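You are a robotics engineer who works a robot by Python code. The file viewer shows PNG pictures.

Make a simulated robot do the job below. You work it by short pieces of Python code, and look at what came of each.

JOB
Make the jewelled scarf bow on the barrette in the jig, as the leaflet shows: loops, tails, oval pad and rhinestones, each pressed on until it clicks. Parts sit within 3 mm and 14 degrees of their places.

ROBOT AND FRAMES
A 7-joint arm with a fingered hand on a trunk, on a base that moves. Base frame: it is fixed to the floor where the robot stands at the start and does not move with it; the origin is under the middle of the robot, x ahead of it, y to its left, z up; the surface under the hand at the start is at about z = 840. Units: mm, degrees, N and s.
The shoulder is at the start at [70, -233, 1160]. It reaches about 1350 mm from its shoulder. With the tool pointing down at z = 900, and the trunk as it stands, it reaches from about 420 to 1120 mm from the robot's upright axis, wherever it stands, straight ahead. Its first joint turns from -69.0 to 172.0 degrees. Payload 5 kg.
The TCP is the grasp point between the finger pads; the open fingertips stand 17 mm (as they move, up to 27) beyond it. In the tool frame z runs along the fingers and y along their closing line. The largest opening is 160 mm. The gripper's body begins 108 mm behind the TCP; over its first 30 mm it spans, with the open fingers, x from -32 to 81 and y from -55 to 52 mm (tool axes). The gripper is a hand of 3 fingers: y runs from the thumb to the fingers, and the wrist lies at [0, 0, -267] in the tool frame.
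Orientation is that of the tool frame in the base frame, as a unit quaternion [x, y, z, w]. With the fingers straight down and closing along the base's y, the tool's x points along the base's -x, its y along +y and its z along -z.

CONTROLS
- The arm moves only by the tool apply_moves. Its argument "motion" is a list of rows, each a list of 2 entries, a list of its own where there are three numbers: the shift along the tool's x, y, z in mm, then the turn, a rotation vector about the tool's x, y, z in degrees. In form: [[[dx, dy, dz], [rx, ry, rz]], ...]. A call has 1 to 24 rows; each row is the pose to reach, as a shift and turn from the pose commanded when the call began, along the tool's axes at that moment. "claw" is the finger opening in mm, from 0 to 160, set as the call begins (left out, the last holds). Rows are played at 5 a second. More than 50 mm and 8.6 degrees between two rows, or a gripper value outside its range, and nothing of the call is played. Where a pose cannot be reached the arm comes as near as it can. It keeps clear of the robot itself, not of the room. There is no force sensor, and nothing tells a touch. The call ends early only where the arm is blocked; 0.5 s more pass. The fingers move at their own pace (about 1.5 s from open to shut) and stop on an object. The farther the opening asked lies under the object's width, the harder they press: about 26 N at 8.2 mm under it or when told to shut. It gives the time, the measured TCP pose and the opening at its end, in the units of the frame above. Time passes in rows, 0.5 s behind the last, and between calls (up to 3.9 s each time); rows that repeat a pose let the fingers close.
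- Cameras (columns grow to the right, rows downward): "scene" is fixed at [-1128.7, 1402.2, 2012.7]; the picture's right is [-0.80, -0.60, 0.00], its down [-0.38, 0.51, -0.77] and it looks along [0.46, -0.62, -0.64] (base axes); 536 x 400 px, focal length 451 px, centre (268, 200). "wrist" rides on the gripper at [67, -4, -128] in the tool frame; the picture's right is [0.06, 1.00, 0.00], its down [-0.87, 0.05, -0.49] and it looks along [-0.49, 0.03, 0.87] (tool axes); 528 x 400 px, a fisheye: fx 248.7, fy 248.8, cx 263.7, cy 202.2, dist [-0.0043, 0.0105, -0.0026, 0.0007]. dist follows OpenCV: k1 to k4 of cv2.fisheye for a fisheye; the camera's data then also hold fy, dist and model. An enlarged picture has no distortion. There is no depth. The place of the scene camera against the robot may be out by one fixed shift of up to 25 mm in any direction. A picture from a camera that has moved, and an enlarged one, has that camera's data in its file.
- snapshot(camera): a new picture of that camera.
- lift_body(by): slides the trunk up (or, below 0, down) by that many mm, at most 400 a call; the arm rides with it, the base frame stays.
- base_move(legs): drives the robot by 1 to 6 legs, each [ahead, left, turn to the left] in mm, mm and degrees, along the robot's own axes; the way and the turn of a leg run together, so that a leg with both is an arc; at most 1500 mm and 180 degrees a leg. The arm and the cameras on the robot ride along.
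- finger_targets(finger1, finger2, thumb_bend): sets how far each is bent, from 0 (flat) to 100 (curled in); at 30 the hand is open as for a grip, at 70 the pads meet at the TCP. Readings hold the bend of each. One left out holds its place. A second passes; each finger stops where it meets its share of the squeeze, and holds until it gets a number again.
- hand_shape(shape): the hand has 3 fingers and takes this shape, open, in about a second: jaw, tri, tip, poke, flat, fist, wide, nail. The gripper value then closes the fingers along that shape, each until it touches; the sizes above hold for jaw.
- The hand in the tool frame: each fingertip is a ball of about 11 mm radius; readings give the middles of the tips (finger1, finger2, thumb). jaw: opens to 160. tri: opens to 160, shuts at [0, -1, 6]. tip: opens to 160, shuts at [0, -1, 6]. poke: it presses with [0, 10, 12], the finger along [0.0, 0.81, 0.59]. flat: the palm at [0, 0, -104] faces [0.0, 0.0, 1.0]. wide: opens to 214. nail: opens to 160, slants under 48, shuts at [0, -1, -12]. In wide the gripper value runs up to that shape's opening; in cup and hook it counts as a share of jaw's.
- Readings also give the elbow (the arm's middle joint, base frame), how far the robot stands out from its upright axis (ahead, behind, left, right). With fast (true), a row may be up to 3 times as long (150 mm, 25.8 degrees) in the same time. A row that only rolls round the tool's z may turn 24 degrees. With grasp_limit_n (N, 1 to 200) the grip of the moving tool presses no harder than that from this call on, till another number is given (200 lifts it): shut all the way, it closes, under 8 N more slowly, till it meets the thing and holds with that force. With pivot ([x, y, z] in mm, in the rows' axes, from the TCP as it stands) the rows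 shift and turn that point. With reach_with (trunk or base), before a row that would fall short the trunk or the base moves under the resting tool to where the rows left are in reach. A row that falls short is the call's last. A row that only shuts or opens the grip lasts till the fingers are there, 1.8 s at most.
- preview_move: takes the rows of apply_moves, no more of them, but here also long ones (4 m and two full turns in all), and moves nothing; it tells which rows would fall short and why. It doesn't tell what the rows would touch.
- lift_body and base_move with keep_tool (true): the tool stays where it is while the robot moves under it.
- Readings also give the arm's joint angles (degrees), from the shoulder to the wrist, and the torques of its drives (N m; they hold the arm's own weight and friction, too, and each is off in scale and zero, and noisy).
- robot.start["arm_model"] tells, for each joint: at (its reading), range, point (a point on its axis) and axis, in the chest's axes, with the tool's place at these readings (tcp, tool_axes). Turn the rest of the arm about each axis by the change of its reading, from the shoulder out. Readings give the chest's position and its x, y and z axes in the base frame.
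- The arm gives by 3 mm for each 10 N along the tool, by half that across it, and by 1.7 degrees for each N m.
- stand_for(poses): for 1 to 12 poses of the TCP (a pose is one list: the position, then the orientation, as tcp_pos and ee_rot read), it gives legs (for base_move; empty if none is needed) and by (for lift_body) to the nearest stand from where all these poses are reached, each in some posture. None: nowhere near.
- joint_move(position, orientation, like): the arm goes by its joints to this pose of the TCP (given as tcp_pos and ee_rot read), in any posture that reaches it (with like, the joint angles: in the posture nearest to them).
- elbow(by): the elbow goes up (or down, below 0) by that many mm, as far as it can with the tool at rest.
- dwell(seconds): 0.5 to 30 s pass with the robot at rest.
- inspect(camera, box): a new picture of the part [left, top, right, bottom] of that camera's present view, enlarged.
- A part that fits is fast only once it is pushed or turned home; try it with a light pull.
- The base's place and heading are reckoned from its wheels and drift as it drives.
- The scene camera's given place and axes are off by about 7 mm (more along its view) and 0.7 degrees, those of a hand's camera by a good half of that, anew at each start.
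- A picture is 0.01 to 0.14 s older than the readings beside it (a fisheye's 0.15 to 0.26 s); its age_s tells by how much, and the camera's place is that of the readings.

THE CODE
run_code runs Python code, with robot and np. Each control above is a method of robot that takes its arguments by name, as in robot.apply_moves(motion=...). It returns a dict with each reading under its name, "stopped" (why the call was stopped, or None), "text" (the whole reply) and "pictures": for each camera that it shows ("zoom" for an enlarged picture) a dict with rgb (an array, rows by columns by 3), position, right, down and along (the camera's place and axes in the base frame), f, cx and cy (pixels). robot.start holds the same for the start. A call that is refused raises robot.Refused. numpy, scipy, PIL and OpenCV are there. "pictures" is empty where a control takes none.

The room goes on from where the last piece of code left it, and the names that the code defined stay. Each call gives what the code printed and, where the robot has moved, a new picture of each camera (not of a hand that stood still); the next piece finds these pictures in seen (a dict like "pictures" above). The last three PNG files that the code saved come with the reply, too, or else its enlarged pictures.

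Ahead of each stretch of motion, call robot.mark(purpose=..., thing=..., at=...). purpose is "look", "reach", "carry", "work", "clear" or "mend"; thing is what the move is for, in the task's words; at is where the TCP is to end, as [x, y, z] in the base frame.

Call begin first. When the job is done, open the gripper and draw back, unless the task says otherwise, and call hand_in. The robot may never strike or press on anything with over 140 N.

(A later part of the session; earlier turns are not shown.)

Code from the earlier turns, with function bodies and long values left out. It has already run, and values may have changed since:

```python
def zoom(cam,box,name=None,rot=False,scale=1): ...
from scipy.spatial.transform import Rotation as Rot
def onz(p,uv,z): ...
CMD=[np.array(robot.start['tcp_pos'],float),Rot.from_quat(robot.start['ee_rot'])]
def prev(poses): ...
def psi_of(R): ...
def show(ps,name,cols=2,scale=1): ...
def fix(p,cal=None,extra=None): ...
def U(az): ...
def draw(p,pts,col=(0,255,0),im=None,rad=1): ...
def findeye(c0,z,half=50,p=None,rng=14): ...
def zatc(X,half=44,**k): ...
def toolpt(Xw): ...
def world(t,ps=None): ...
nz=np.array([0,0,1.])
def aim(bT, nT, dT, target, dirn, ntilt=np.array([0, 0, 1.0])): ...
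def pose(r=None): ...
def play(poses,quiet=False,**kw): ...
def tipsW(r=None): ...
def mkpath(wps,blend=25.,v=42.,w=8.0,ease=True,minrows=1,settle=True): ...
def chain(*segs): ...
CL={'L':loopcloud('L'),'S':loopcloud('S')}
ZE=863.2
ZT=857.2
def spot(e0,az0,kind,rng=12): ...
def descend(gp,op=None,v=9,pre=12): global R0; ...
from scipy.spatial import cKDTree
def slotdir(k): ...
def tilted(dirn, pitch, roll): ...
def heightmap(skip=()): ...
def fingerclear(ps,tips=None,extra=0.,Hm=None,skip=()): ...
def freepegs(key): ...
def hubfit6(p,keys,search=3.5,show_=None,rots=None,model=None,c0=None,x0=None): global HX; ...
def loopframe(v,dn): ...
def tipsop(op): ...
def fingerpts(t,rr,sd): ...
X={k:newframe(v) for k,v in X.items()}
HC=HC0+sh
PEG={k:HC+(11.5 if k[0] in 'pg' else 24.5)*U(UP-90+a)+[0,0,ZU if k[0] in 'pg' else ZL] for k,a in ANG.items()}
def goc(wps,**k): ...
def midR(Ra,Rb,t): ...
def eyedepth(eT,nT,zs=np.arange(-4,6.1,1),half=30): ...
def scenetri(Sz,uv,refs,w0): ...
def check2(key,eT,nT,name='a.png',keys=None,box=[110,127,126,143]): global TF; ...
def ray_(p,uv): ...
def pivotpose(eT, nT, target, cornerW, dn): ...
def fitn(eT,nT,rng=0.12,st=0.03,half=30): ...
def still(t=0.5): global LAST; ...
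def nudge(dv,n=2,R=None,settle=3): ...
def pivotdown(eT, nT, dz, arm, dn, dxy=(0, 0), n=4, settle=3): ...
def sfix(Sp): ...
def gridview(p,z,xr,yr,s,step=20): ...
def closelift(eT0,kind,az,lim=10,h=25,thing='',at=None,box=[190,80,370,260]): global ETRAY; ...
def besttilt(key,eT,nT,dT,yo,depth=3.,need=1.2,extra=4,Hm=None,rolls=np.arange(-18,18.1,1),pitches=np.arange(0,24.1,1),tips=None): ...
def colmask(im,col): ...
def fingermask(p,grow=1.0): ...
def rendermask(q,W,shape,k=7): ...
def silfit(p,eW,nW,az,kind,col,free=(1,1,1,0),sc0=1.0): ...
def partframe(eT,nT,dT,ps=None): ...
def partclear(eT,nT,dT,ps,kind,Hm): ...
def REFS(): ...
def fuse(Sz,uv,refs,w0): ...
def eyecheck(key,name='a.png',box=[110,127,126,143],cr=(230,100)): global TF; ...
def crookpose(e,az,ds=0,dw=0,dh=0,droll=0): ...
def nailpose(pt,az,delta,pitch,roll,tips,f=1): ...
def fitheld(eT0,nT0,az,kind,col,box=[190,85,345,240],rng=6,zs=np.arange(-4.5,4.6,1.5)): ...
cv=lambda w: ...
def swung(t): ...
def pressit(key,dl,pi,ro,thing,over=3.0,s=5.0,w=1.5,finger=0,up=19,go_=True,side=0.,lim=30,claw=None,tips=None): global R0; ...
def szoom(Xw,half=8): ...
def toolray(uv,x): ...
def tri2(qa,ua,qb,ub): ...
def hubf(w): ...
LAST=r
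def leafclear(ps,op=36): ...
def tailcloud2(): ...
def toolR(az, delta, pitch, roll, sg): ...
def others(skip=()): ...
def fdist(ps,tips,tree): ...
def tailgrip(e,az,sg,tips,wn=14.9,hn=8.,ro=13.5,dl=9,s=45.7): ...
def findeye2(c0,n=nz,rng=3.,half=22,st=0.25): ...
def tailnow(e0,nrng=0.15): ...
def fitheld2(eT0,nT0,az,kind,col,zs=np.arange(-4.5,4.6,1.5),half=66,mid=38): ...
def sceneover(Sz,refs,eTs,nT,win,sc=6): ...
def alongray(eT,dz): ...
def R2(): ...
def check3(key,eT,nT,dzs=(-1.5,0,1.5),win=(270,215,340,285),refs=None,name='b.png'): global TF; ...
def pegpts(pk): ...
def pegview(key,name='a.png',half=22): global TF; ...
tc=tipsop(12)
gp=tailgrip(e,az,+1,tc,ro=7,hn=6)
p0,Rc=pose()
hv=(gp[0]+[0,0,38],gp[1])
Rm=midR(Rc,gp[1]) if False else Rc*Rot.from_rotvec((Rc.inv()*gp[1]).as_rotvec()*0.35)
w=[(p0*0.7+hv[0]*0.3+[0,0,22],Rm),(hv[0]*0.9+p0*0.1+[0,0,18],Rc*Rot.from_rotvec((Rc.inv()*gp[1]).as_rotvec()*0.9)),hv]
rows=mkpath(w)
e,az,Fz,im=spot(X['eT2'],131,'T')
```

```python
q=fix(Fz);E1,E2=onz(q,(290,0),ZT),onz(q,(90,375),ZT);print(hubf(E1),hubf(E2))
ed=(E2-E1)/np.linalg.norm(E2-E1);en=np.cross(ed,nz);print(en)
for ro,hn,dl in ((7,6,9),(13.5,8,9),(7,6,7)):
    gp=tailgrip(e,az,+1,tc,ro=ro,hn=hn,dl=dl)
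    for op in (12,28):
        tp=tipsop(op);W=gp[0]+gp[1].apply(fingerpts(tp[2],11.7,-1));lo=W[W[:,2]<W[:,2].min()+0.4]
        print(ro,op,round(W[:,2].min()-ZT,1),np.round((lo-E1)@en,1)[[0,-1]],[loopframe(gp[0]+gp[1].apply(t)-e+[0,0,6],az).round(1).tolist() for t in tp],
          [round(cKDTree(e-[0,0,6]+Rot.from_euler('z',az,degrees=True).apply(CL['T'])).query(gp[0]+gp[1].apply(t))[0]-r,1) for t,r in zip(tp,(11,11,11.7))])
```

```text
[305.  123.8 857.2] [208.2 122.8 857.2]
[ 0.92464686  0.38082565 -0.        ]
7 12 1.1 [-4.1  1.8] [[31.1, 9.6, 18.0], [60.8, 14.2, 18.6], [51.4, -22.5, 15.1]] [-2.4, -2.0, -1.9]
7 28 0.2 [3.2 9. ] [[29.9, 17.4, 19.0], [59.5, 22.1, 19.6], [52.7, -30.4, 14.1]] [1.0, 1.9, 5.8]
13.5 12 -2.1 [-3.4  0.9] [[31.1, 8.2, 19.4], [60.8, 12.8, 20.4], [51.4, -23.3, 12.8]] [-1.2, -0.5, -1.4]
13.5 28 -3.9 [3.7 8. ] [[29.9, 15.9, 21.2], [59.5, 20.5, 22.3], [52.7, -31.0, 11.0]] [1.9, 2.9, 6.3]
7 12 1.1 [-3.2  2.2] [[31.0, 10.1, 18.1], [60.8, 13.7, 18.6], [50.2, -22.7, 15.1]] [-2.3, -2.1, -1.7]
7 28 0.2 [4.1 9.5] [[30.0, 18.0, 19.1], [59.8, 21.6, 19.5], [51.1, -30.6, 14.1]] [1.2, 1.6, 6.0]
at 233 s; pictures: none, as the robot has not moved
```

```python
gp=tailgrip(e,az,+1,tc,ro=6,hn=5.4,dl=8)
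robot.mark(purpose='reach',thing='right green tail',at=[float(v) for v in gp[0]])
descend(gp)
still()
e1,s1,p_=findeye(e,ZE,half=30,rng=4);print(e1,s1)
print([loopframe(t-e1+[0,0,6],az).round(1).tolist() for t in tipsW()])
show([zoom('wrist',[190,80,370,260]),szoom(gp[0],12)],'a.png')
```

```text
t 234.9 tcp [778.2 159.9 880.8] psi -44.1 err [0.5 2.2 1.4] rot err [0.03 0.02 0.12] w 29.8 stop None
  tips [[14.9, 26.0, 6.4], [-15.6, 26.2, 5.9], [0.0, -27.2, 5.3]] bend [63.0, 63.0, 63.0]
  q [119.4, 23.2, -126.6, 97.3, -66.9, 28.3, -45.2] tq [49.68, -1.77, 14.68, -6.88, -0.3, 0.29, 0.16]
  force [ 0.7 -0.8  0.6] pose [778.4 159.7 878.7] aim [778.2 160.2 879.2]
[803.9487164  117.79905998 863.2       ] 18.63068851603363
[[30.4, 18.7, 17.7], [60.6, 23.1, 18.6], [52.6, -31.7, 13.4]]
at 235 s; pictures: scene, wrist, a.png
```

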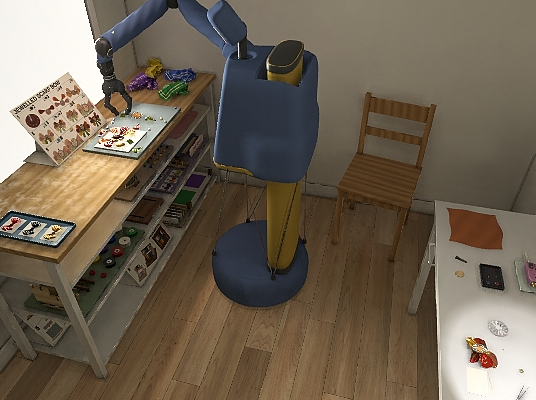

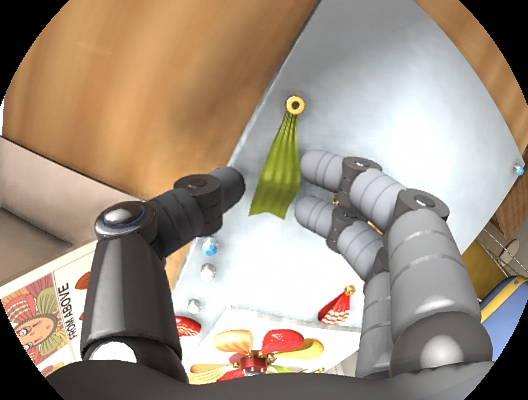

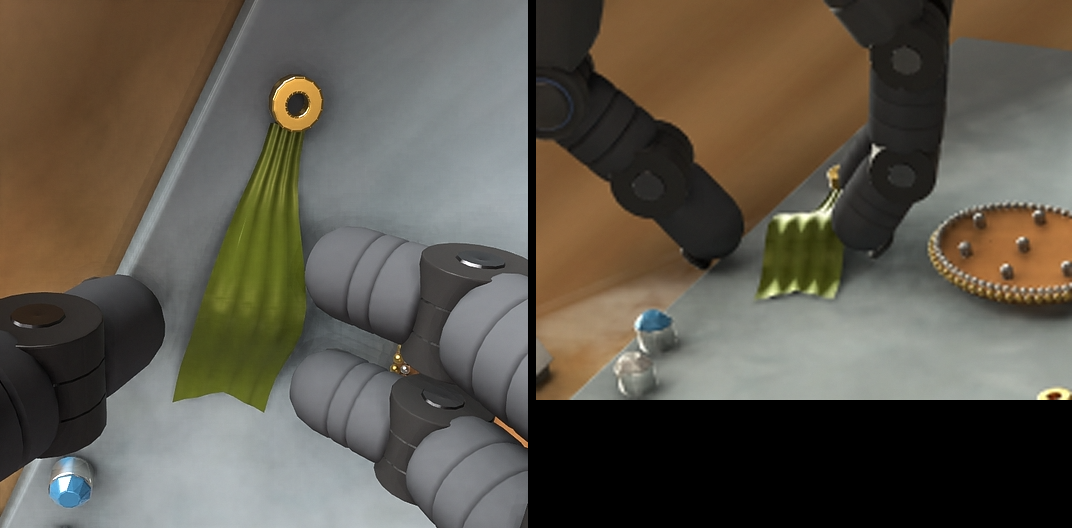

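```python
r=play([(CMD[0]+[0,0,0.4-0.002*i],CMD[1]) for i in range(1,5)],claw=0,grasp_limit_n=5)
F1=zoom('wrist',[190,80,370,260])
e1,s1,_=findeye(e,ZE,half=30,rng=6);ETRAY=toolpt(e1);print('closed: eT on tray',np.round(ETRAY,2),np.round(e1,1))
print([loopframe(t-e1+[0,0,6],az).round(1).tolist() for t in tipsW()])
show([F1,szoom(gp[0],12)],'a.png')
```

```text
t 236.8 tcp [777.2 159.7 881. ] psi -44.2 err [-0.5  2.   1.2] rot err [-0.02 -0.09  0.16] w 10.4 stop None
  tips [[15.5, 17.9, 7.3], [-15.0, 17.0, 7.7], [0.6, -17.2, 4.5]] bend [66.0, 66.0, 68.0]
  q [119.5, 23.1, -126.6, 97.2, -67.0, 28.4, -45.3] tq [48.1, 0.03, 13.95, -5.9, -0.31, 0.11, 0.17]
closed: eT on tray [47.19  9.76 19.79] [803.7 119.1 863.2]
[[30.3, 11.1, 19.7], [60.6, 14.4, 19.7], [49.9, -21.7, 19.0]]
at 237 s; pictures: scene, wrist, a.png
```

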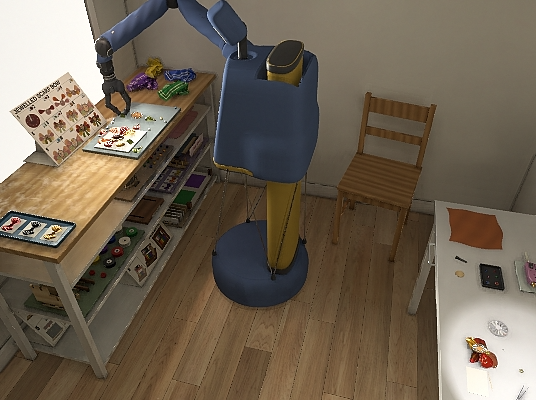

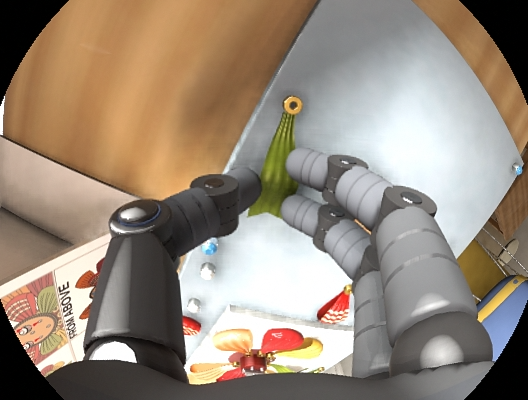

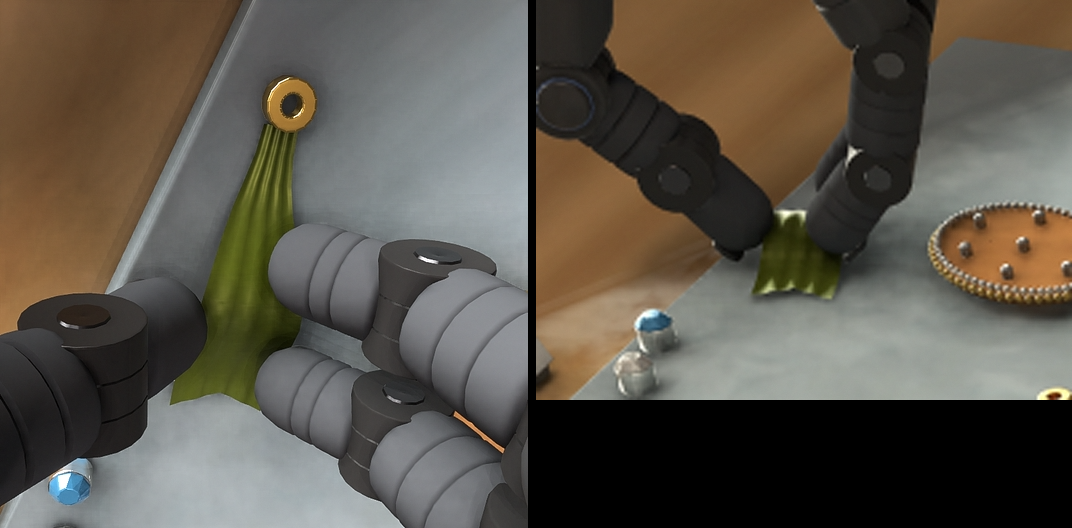

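```python
Rr=pose()[1]
eT,nT,dT=fitheld2(ETRAY,np.array([0,0.2,-0.98]),az,'T','green',zs=[-3,-1.5,0,1.5],half=70)
Hm=heightmap()
for yo in(0,2,4,6):print(yo,besttilt('tR',eT,nT,dT,yo,Hm=Hm,extra=2)[:2])
```

```text
[(np.float64(16.9), np.float64(18.45)), (np.float64(18.3), np.float64(18.71)), (np.float64(19.8), np.float64(18.41)), (np.float64(21.3), np.float64(18.04))]
silfit [ 0.3  2.7 -0.  -0. ] 1.79
n by outline [-0.017  0.165 -0.986]
eT [47.29  9.76 18.35] nT [ 0.03   0.171 -0.985] dT [-0.991 -0.127 -0.052] az 128.3 19.0
tips in the part frame [[31.0, 10.4, 17.3], [61.3, 13.7, 15.9], [50.4, -22.4, 13.6]]
0 [(np.float64(14.0), np.float64(-6.0), np.float64(15.2), array([4.1, 7.8, 1.4]), array([2.2, 5.9, 1.4])), (np.float64(13.0), np.float64(-8.0), np.float64(15.3), array([2.8, 5.8, 1.6]), array([0.9, 4. , 1.7]))]
2 [(np.float64(11.0), np.float64(-5.0), np.float64(12.1), array([2.6, 3.7, 1.2]), array([0.5, 2. , 1.2])), (np.float64(12.0), np.float64(-6.0), np.float64(13.4), array([2.5, 4.1, 4.9]), array([0.8, 2.3, 2.6]))]
4 [(np.float64(11.0), np.float64(-2.0), np.float64(11.2), array([1.9, 4.8, 2.1]), array([1.5, 3. , 2.3])), (np.float64(11.0), np.float64(-3.0), np.float64(11.4), array([1.2, 4.4, 5.3]), array([1.1, 2.6, 2.8]))]
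6 [(np.float64(9.0), np.float64(2.0), np.float64(9.2), array([1.2, 4.5, 3.7]), array([1.4, 2.6, 1.1])), (np.float64(10.0), np.float64(0.0), np.float64(10.0), array([1.4, 2.7, 5.5]), array([1.5, 0.6, 2.9]))]
at 237 s; pictures: a.png
```

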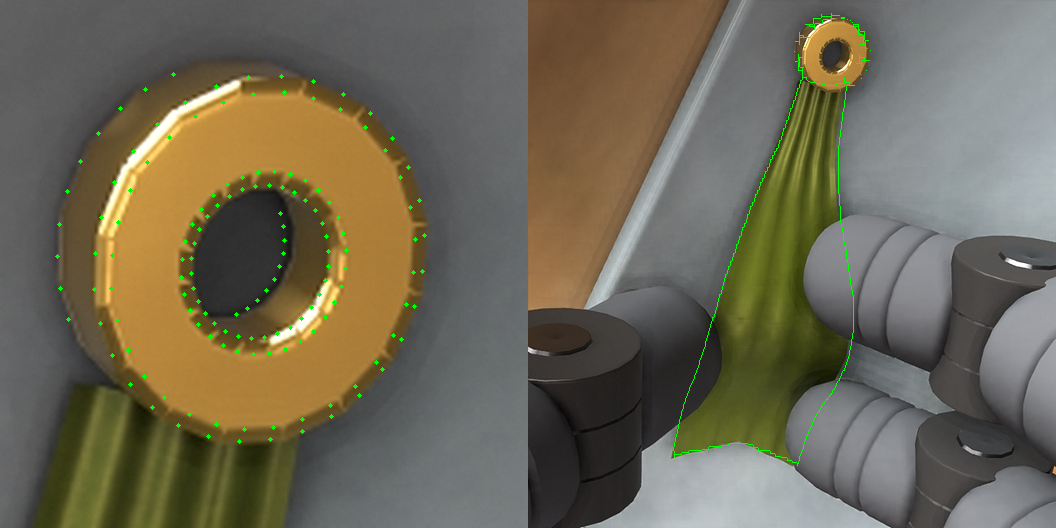

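```python
yo=4;dn=slotdir('tR')+yo;NT=tilted(dn,11,-2)
hv=aim(eT-6*nT,nT,dT,PEG['tR']+[0,0,15]+2*U(dn),dn,NT)
p0,Rc=CMD[0].copy(),CMD[1];dRv=(Rc.inv()*hv[1]).as_rotvec()
Rt=lambda t:Rc*Rot.from_rotvec(dRv*t)
rows=chain(([(p0+[0,0,3],Rc)],dict(ease=False,settle=False)),([(p0+[0,0,10],Rc)],dict(ease=False,settle=False)),
           ([(p0+[0,0,50],Rc),(p0*0.5+hv[0]*0.5+[0,0,58],Rt(0.5)),(hv[0]+[0,0,36],hv[1]),hv],dict(v=32,w=7.5,blend=30)))
rows+=[(rows[-1][0]+[0,0,-0.01],rows[-1][1])]
print(len(rows),min(leafclear(r) for r in rows),[partclear(eT,nT,dT,r,'T',Hm) for r in rows[8:]],[fingerclear(r,Hm=Hm).min() for r in rows[8:]]);pv=prev(rows)['text'];print(pv)
if 'every row' in pv and len(rows)<=24:
    robot.mark(purpose='carry',thing='right green tail',at=[float(v) for v in hv[0]-[0,0,18]])
    play(rows)
    eT,nT,dT=fitheld2(eT,nT,dn,'T','green',zs=[-4.5,-3,-1.5,0,1.5,3],half=70)
```

```text
20 26.8 [np.float64(61.9), np.float64(63.8), np.float64(64.0), np.float64(46.8), np.float64(42.2), np.float64(45.1), np.float64(49.6), np.float64(51.5), np.float64(30.6), np.float64(23.4), np.float64(23.1), np.float64(23.1)] [np.float64(64.3), np.float64(59.4), np.float64(47.3), np.float64(50.0), np.float64(48.4), np.float64(49.2), np.float64(50.1), np.float64(44.4), np.float64(24.5), np.float64(17.3), np.float64(17.0), np.float64(17.0)]
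every row is in reach
fingertips at the last pose, as now bent (base frame): [[569.0, 294.0, 910.0], [550.0, 271.0, 914.0], [532.0, 303.0, 910.0]]
t 241.1 tcp [544.5 294.7 916.4] psi 52.6 err [-1.2  2.7 -0.7] rot err [ 0.13 -0.   -0.28] w 10.4 stop None
  tips [[15.5, 17.9, 7.3], [-15.0, 17.0, 7.7], [0.6, -17.2, 4.5]] bend [66.0, 66.0, 68.0]
  q [128.5, 2.6, -122.1, 109.9, -59.6, 33.3, -110.6] tq [43.02, 7.36, 11.24, -9.22, -0.8, 0.31, 0.14]
[(np.float64(13.9), np.float64(18.01)), (np.float64(15.4), np.float64(18.64)), (np.float64(16.9), np.float64(19.23)), (np.float64(18.3), np.float64(19.16)), (np.float64(19.8), np.float64(18.94)), (np.float64(21.3), np.float64(18.64))]
silfit [ 1.1  1.2 -0.   0. ] 32.01
n by outline [-0.02  0.14 -0.99]
eT [47.42  9.51 16.87] nT [ 0.     0.143 -0.99 ] dT [-0.992 -0.122 -0.018] az -134.7 19.3
tips in the part frame [[30.8, 10.8, 16.7], [61.2, 13.8, 16.1], [49.9, -22.2, 14.4]]
at 241 s; pictures: scene, wrist, a.png
```

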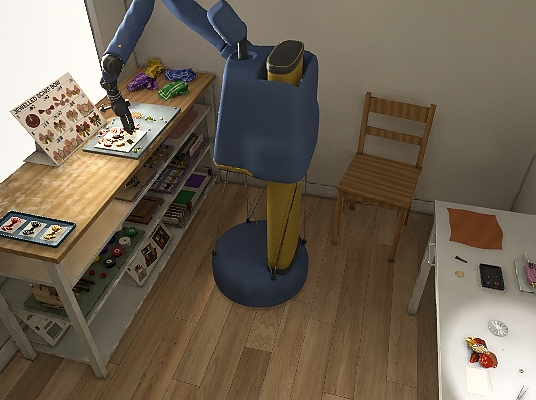

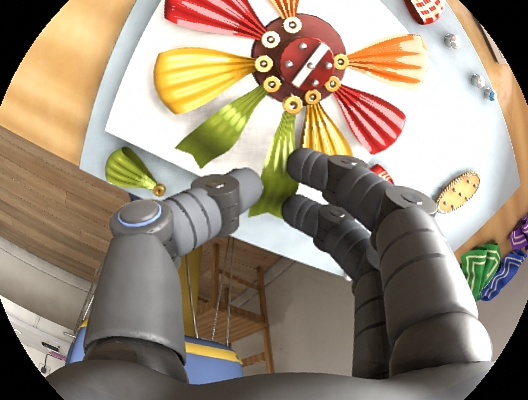

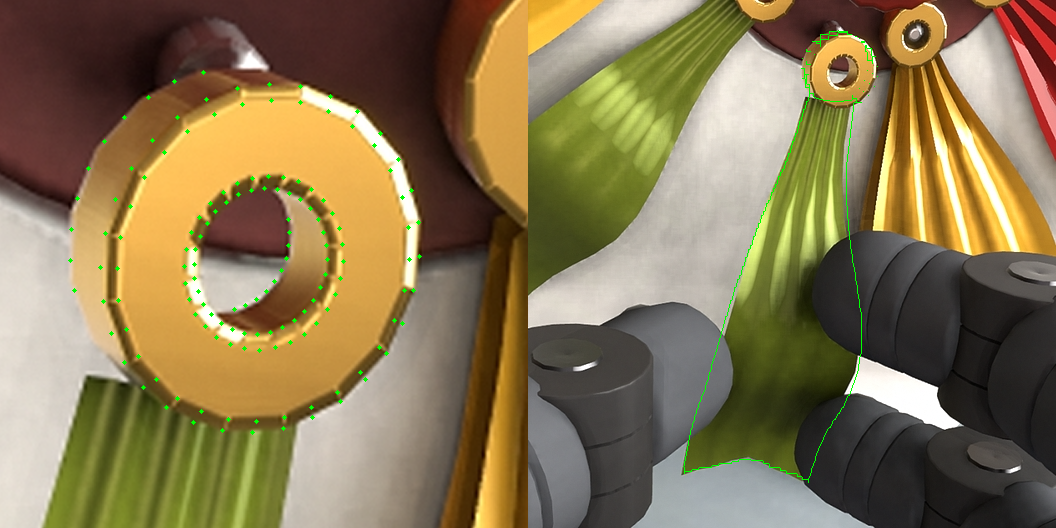

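```python
eT=alongray(eT,0.9)
H=zatc(HC+[0,0,880],52);x,TF,n,rms=hubfit6(H,freepegs('tR'));print(np.round(x,2),rms)
Sz=zoom('scene',[110,127,126,143])
ims=sceneover(Sz,R2(),[alongray(eT,z) for z in (-1.5,0,1.5)],nT,(290,135,370,215),sc=6)
for z in (-1.5,0,1.5):print(z,loopframe(world(alongray(eT,z)-6*nT)-TF(PEG['tR']),dn))
show(ims+[draw(H,np.vstack([pegpts(TF(PEG['tR']))]+[TF(PEG[k]) for k in PEG])),Sz],'a.png',cols=3)
```

```text
[ 0.38  0.06 -1.83 -0.33  0.2   0.92] 0.13394665470024894
res [[0.1, -0.2], [-0.1, 0.2]]
-1.5 [ 0.88 -3.14 17.15]
0 [ 1.24 -2.75 15.73]
1.5 [ 1.6  -2.36 14.3 ]
at 241 s; pictures: a.png
```

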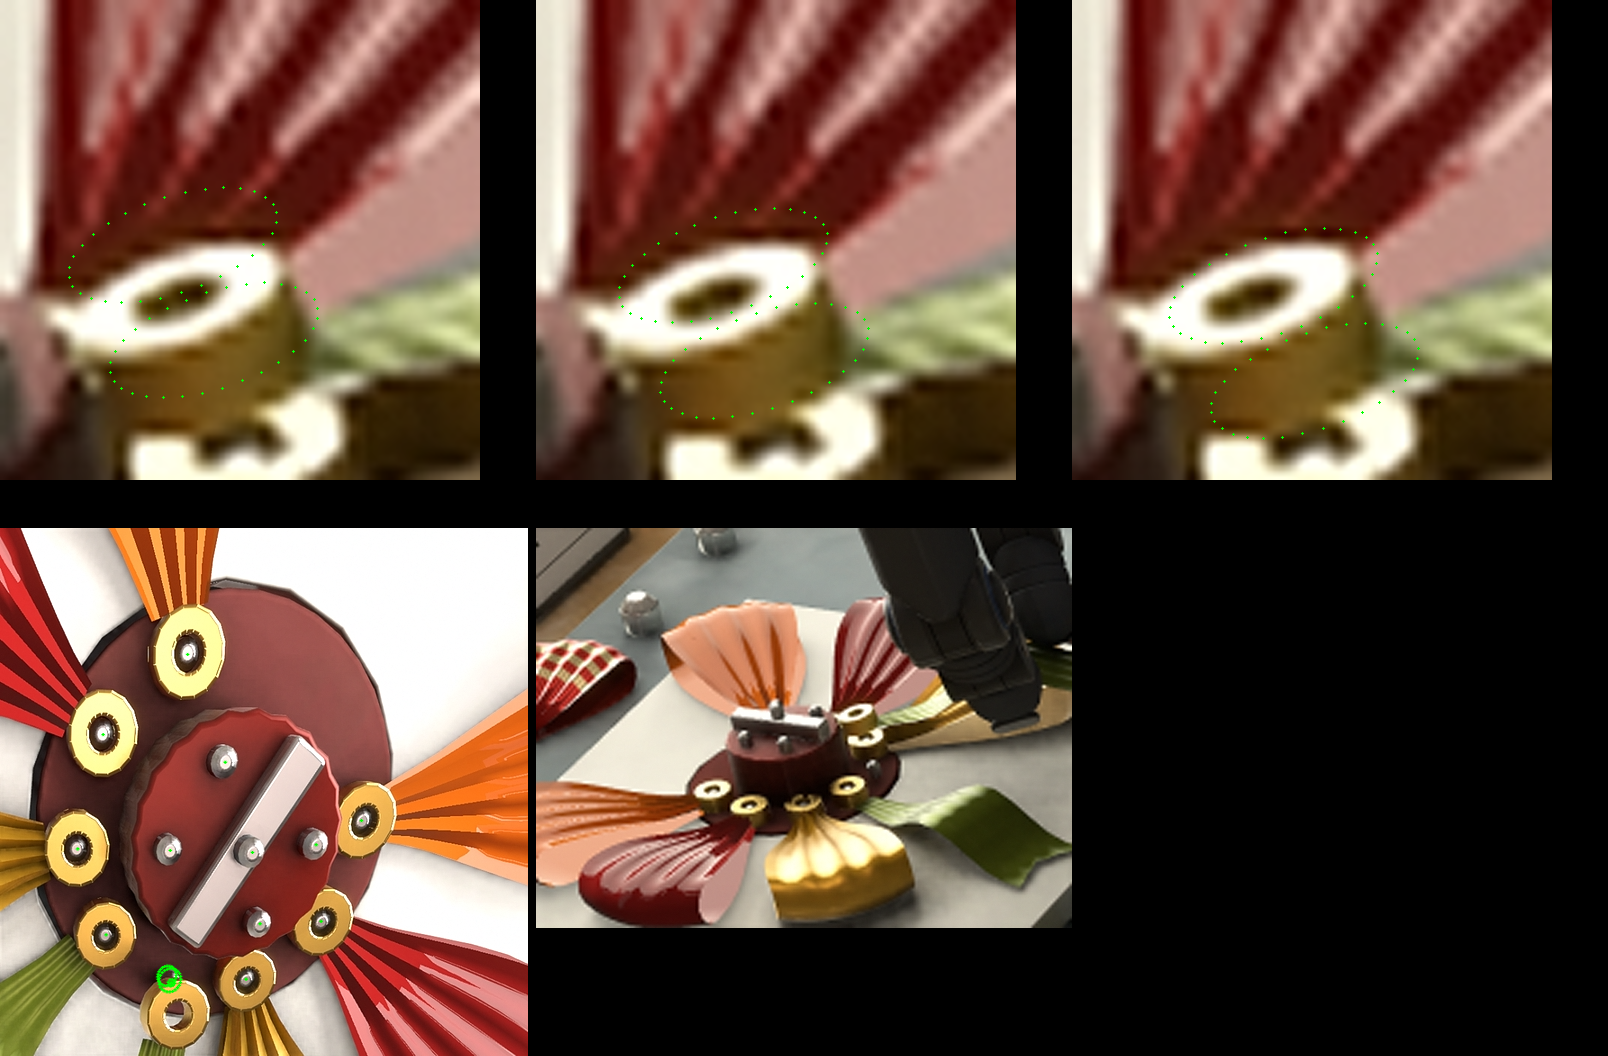

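```python
allk=[k for k in PEG if k!='tR']
x,TF,n,rms=hubfit6(H,allk,show_='b.png');print(np.round(x,2),rms)
ims=sceneover(Sz,R2(),[alongray(eT,z) for z in (0,1.5,3)],nT,(290,135,370,215),sc=6)
for z in (0,1.5,3):print(z,loopframe(world(alongray(eT,z)-6*nT)-TF(PEG['tR']),dn))
show(ims,'a.png',cols=3)
```

```text
[ 0.32  0.15 -1.59 -0.03  0.29  0.94] 0.2578437501491591
res [[0.1, -0.1], [-0.1, 0.1]]
0 [ 1.29 -2.6  15.55]
1.5 [ 1.64 -2.21 14.12]
3 [ 2.   -1.82 12.7 ]
at 241 s; pictures: b.png, a.png
```

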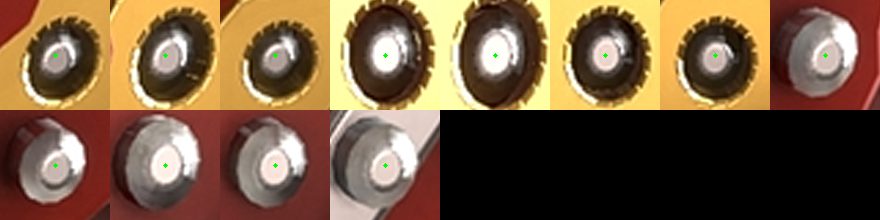

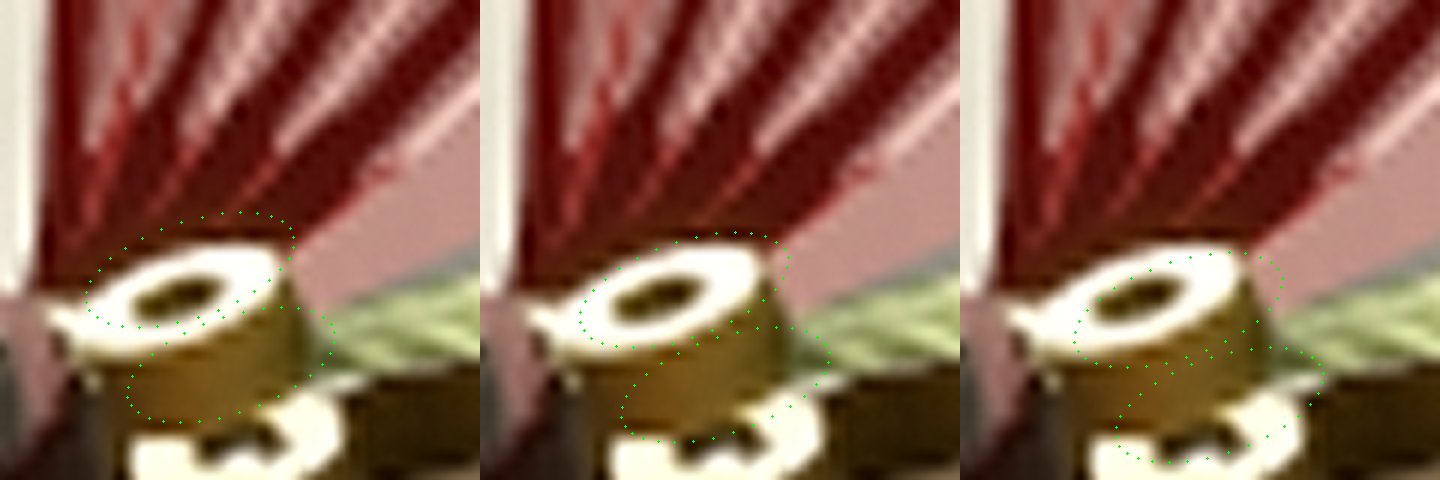

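```python
def R3():return [(TF(PEG['tL'])+[0,0,1.3],(311.8,257.6)),(TF(PEG['yR'])+[0,0,1.3],(329.8,209.6))]
ims=sceneover(Sz,R3(),[alongray(eT,z) for z in (0,1.5,3)],nT,(290,135,370,215),sc=6);show(ims,'b.png',cols=3)
eT=alongray(eT,0.8)
Hm=heightmap()
for yo_ in(2,4,6):print(yo_,besttilt('tR',eT,nT,dT,yo_,Hm=Hm,extra=2)[:2])
```

```text
res [[0.6, -0.1], [-0.6, 0.1]]
2 [(np.float64(10.0), np.float64(-5.0), np.float64(11.2), array([2.9, 4.6, 2.7]), array([1.1, 2.8, 0.6])), (np.float64(10.0), np.float64(-6.0), np.float64(11.7), array([2.6, 4.2, 3.7]), array([0.8, 2.4, 1.2]))]
4 [(np.float64(9.0), np.float64(-2.0), np.float64(9.2), array([1.6, 4.7, 3.2]), array([1.4, 2.8, 0.6])), (np.float64(9.0), np.float64(-3.0), np.float64(9.5), array([1.4, 4.3, 3.8]), array([1.1, 2.4, 1.2]))]
6 [(np.float64(8.0), np.float64(0.0), np.float64(8.0), array([1.5, 2.5, 3.7]), array([1.4, 0.7, 1.4])), (np.float64(8.0), np.float64(1.0), np.float64(8.1), array([1.8, 2.9, 3.4]), array([1.7, 1. , 0.8]))]
at 241 s; pictures: b.png
```

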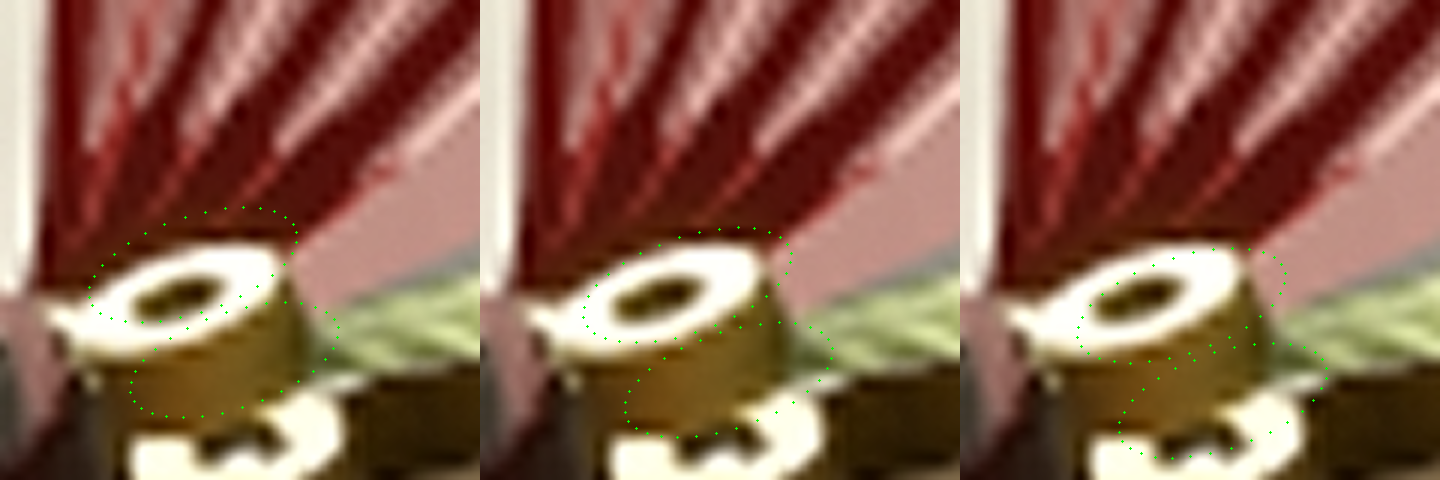

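```python
yo=4;dn=slotdir('tR')+yo;NT=tilted(dn,10,-2.5)
tp=aim(eT-6*nT,nT,dT,TF(PEG['tR'])+[0,0,4]+0.6*U(dn),dn,NT)
print(fingerclear(tp,Hm=Hm))
goc([tp],v=6,w=3);still()
def look2(key,eT,nT,dn,win,dzs=(-1.5,0,1.5),refs=None,keys=None,zs=[0.]):
    global TF
    H=zatc(HC+[0,0,880],52);x,TF,n,rms=hubfit6(H,keys or [k for k in PEG if k!=key]);Rr=pose()[1]
    c0,s,p=findeye2(world(eT),Rr.apply(nT),rng=2.5);e_,n_,sc,iv=fitn(toolpt(c0),nT,rng=0.06,half=22)
    print('hub',np.round(x,2),round(rms,2),'eT',np.round(e_,2),np.round(n_,3),round(sc,1))
    Sz=zoom('scene',[110,127,126,143]);ims=sceneover(Sz,(refs or R2)(),[alongray(e_,z) for z in dzs],n_,win,sc=6)
    for z in dzs:print(z,loopframe(world(alongray(e_,z)-6*n_)-TF(PEG[key]),dn))
    p=zatc(TF(PEG[key])+[0,0,1],22)
    show(ims+[iv,draw(p,pegpts(TF(PEG[key]))),Sz],'a.png',cols=3);return e_,n_
e_,n_=look2('tR',eT,nT,dn,(295,170,375,250))
```

```text
[ 9.1 12.3 11.2]
t 242.1 tcp [549.2 292.8 907.3] psi 52.3 err [0.5 2.  0.3] rot err [-0.1   0.05 -0.21] w 10.4 stop None
  tips [[15.5, 17.9, 7.3], [-15.0, 17.0, 7.7], [0.6, -17.2, 4.5]] bend [66.0, 66.0, 68.0]
  q [127.3, 3.6, -122.5, 109.6, -58.8, 33.2, -111.0] tq [43.22, 7.27, 12.01, -7.87, -0.74, 0.21, -0.04]
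hub [ 0.43  0.25 -0.3  -0.03  0.28  0.37] 0.37 eT [47.22  9.7  18.57] [ 0.     0.143 -0.99 ] 19.0
res [[0.1, 0.0], [-0.1, -0.0]]
-1.5 [-0.64  0.15  5.3 ]
0 [-0.26  0.5   3.87]
1.5 [0.12 0.84 2.44]
at 243 s; pictures: scene, wrist, a.png
```

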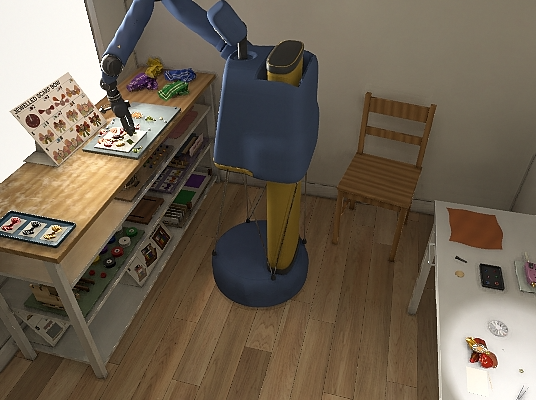

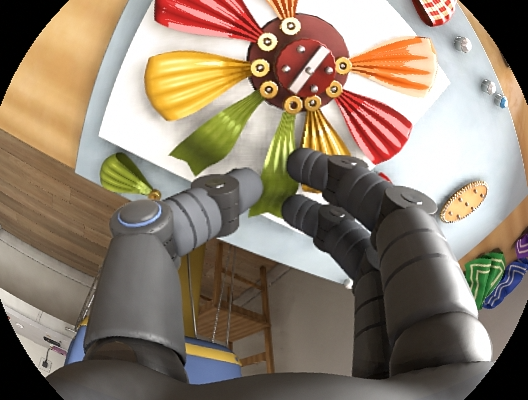

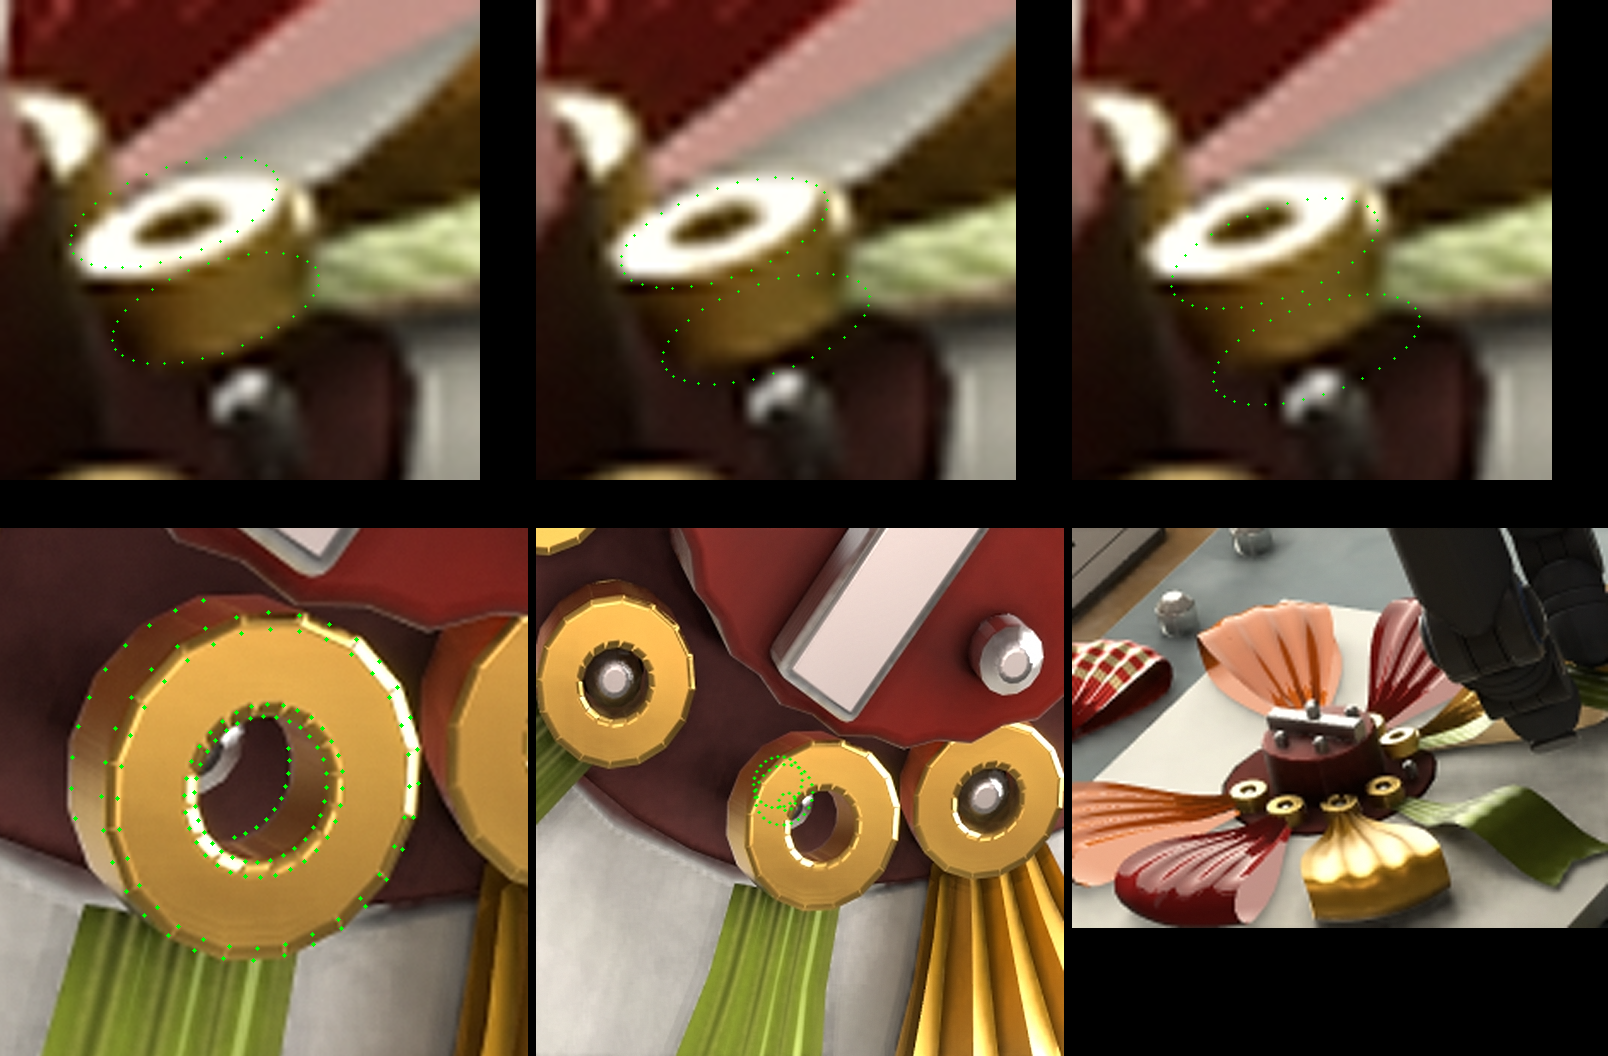

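```python
eT=alongray(e_,-0.6);nT=n_
d=world(eT-6*nT)-TF(PEG['tR']);dv=-d+[0,0,-3.0]+0.15*U(dn);print(np.round(dv,2),fingerclear((pose()[0]+dv,pose()[1]),Hm=Hm))
p0,Rc=CMD[0].copy(),CMD[1]
play([(p0+np.r_[dv[:2]*a,dv[2]*b],Rc) for a,b in((0.7,0.25),(1,0.5),(1,0.72),(1,0.9),(1,1),(1,1.001),(1,1.002),(1,1.003))])
e_,n_=look2('tR',eT,nT,dn,(295,190,375,270))
```

```text
[-0.65 -0.14 -7.45] [2.8 6.  4.7]
t 244.3 tcp [547.3 293.1 900.4] psi 52.3 err [-0.8  2.4  0.9] rot err [-0.1   0.06 -0.16] w 11.4 stop None
  tips [[15.3, 17.4, 5.7], [-15.0, 17.0, 7.7], [0.6, -17.2, 4.5]] bend [66.0, 66.0, 68.0]
  q [126.8, 3.5, -122.6, 109.8, -58.7, 32.5, -110.7] tq [43.52, 7.3, 11.52, -9.01, -0.39, 0.11, 0.08]
hub [-0.44 -0.45  0.9  -0.38  0.35  0.35] 0.48 eT [46.96 11.23 18.16] [-0.03   0.143 -0.989] 18.4
res [[0.1, -0.1], [-0.1, 0.1]]
-1.5 [-0.16  0.69 -1.02]
0 [ 0.22  1.06 -2.45]
1.5 [ 0.6   1.42 -3.88]
at 244 s; pictures: scene, wrist, a.png
```

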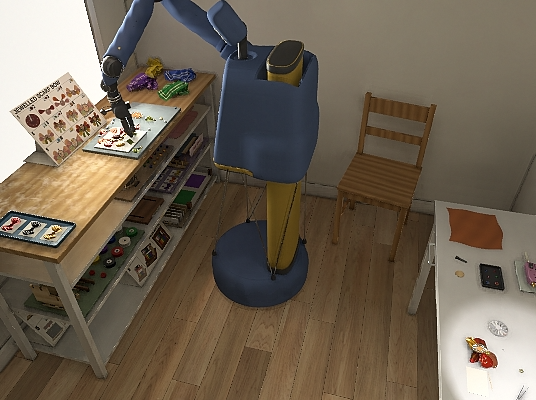

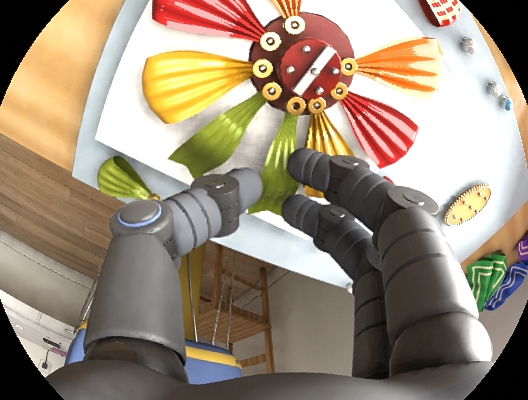

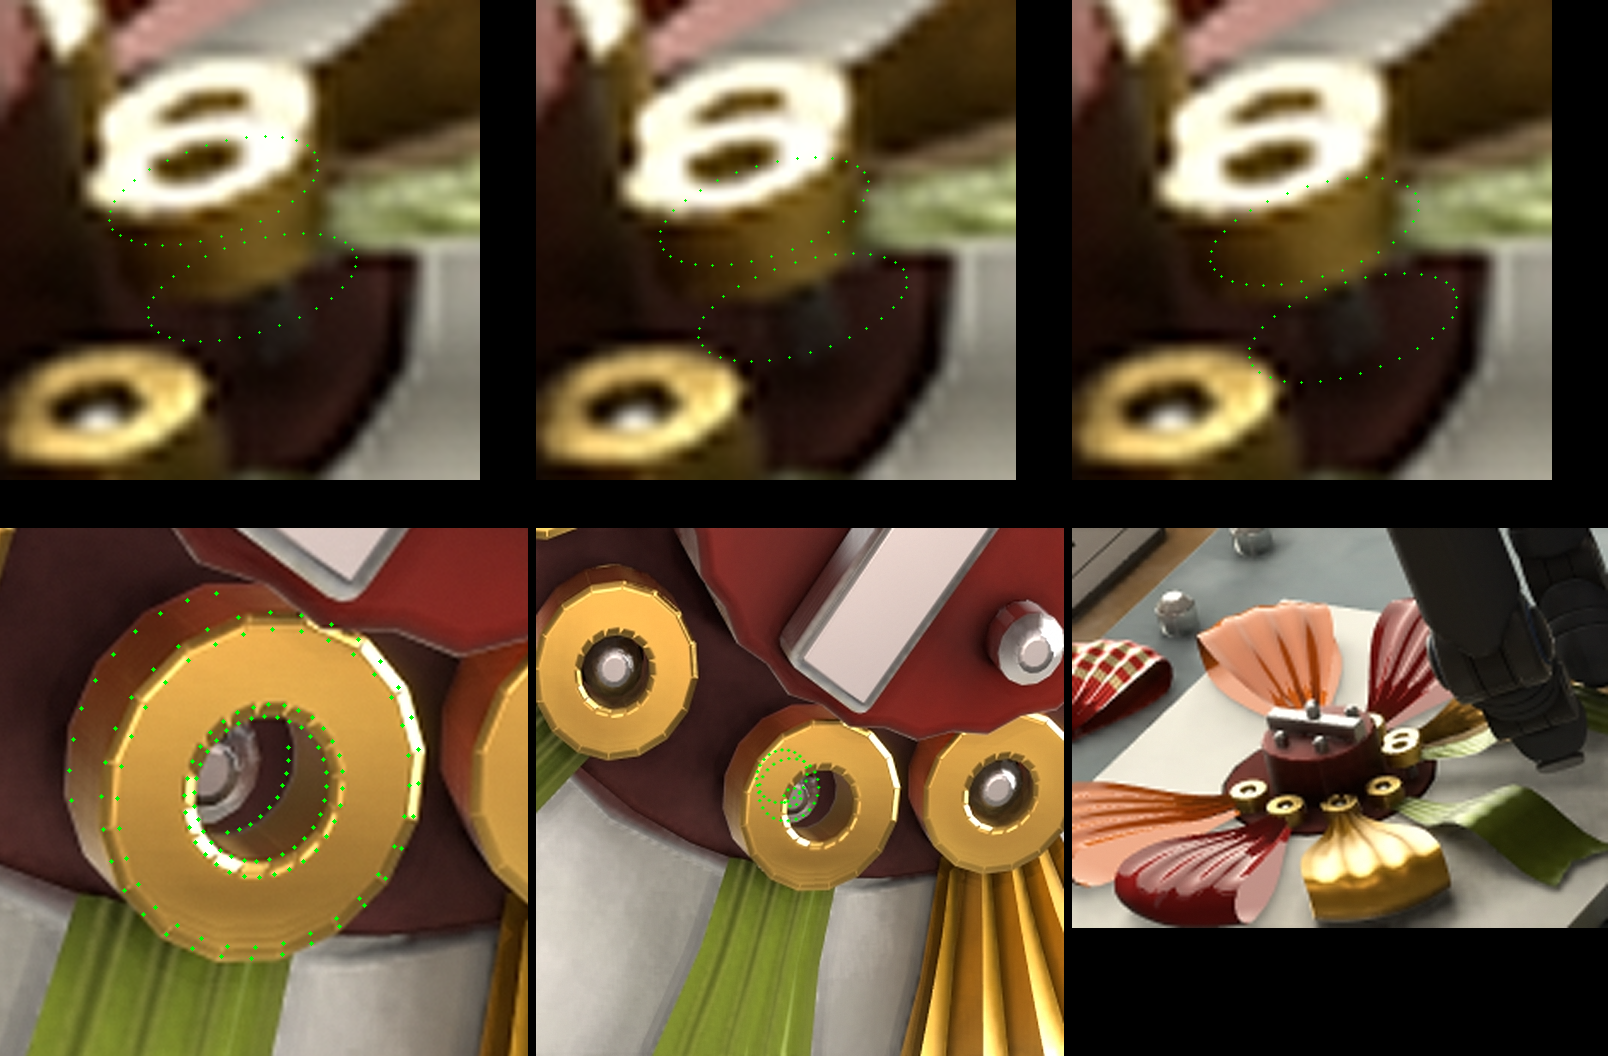

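```python
eT1_=alongray(e_,-3.5);Rr=pose()[1]
Fz=zatc(world(eT1_)+38*U(dn),70)
a,nW,Rl,im=silfit(Fz,world(eT1_),Rr.apply(n_),dn,'T','green',free=(1,1,0,0))
print(a,Rr.inv().apply(nW))
tree=others();print(fdist(pose(),LAST['fingertips'],tree),fingerclear(pose(),Hm=Hm))
print([loopframe(t-TF(PEG['tR'])+[0,0,4.7],dn).tolist() for t in tipsW()])
show([im,zatc(tipsW()[0]-[0,0,8],36),szoom(world(eT1_)+35*U(dn),10)],'a.png',cols=3)
```

```text
silfit [-0.7  3.1  0.  -0. ] 30.86
-135.99888306950723 [-0.08295847  0.13531272 -0.98732384]
[4.4 4.3 3.2] [7.8 8.1 6.7]
[[27.56, 10.22, 26.11], [57.56, 13.97, 29.07], [46.76, -22.11, 26.89]]
at 244 s; pictures: a.png
```

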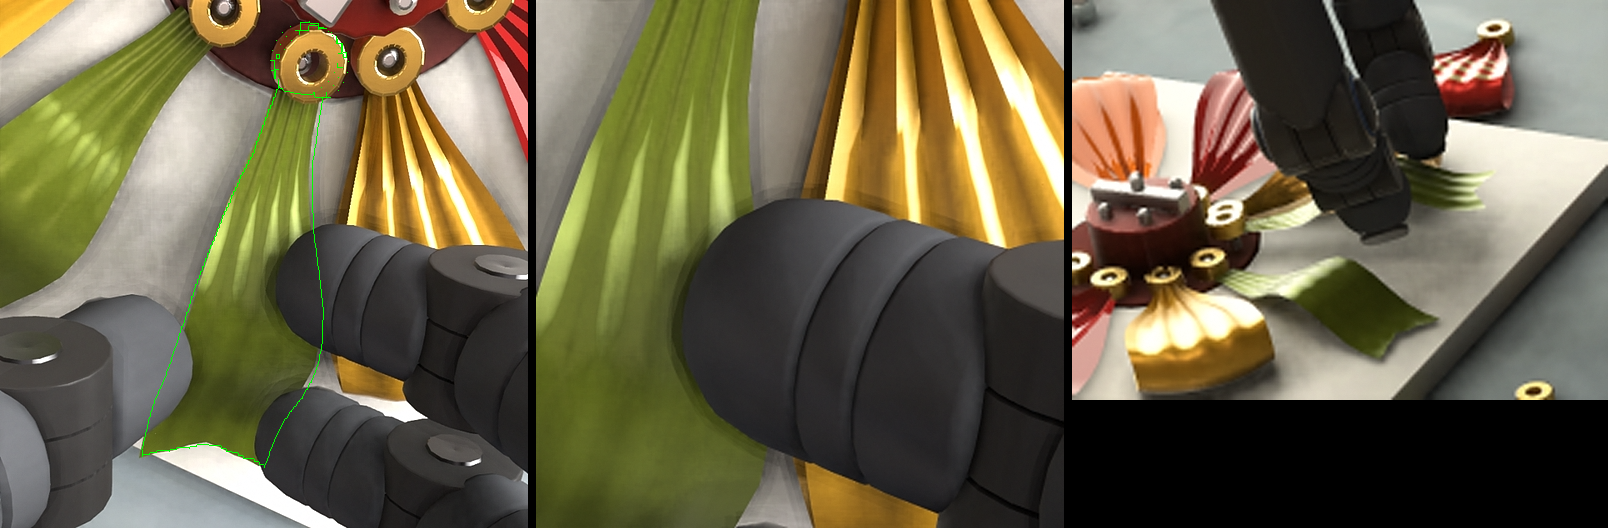

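```python
eT=eT1_;nT=Rr.inv().apply(nW)
nudge(0.55*U(dn)-0.55*U(dn+90)+[0,0,-1.5],n=3,settle=4)
e_,n_=look2('tR',eT,nT,dn,(295,190,375,270))
```

```text
t 245.8 tcp [547.4 294.5 897.4] psi 52.3 err [ 0.1  3.8 -0.6] rot err [-0.21  0.26 -0.19] w 12.2 stop None
  tips [[15.3, 18.6, 5.7], [-14.0, 18.2, 6.9], [0.3, -16.3, 5.8]] bend [66.0, 66.0, 67.0]
  q [126.7, 3.4, -122.6, 109.9, -58.6, 32.3, -110.5] tq [42.8, 6.15, 12.99, -8.43, -0.55, 0.31, -0.04]
hub [ 0.17 -0.63  1.3  -0.4   0.44  0.38] 0.43 eT [47.16 11.72 14.77] [-0.053  0.165 -0.985] 18.8
res [[0.1, -0.1], [-0.1, 0.1]]
-1.5 [-0.81 -0.17  0.64]
0 [-0.43  0.21 -0.79]
1.5 [-0.05  0.58 -2.22]
at 246 s; pictures: scene, wrist, a.png
```

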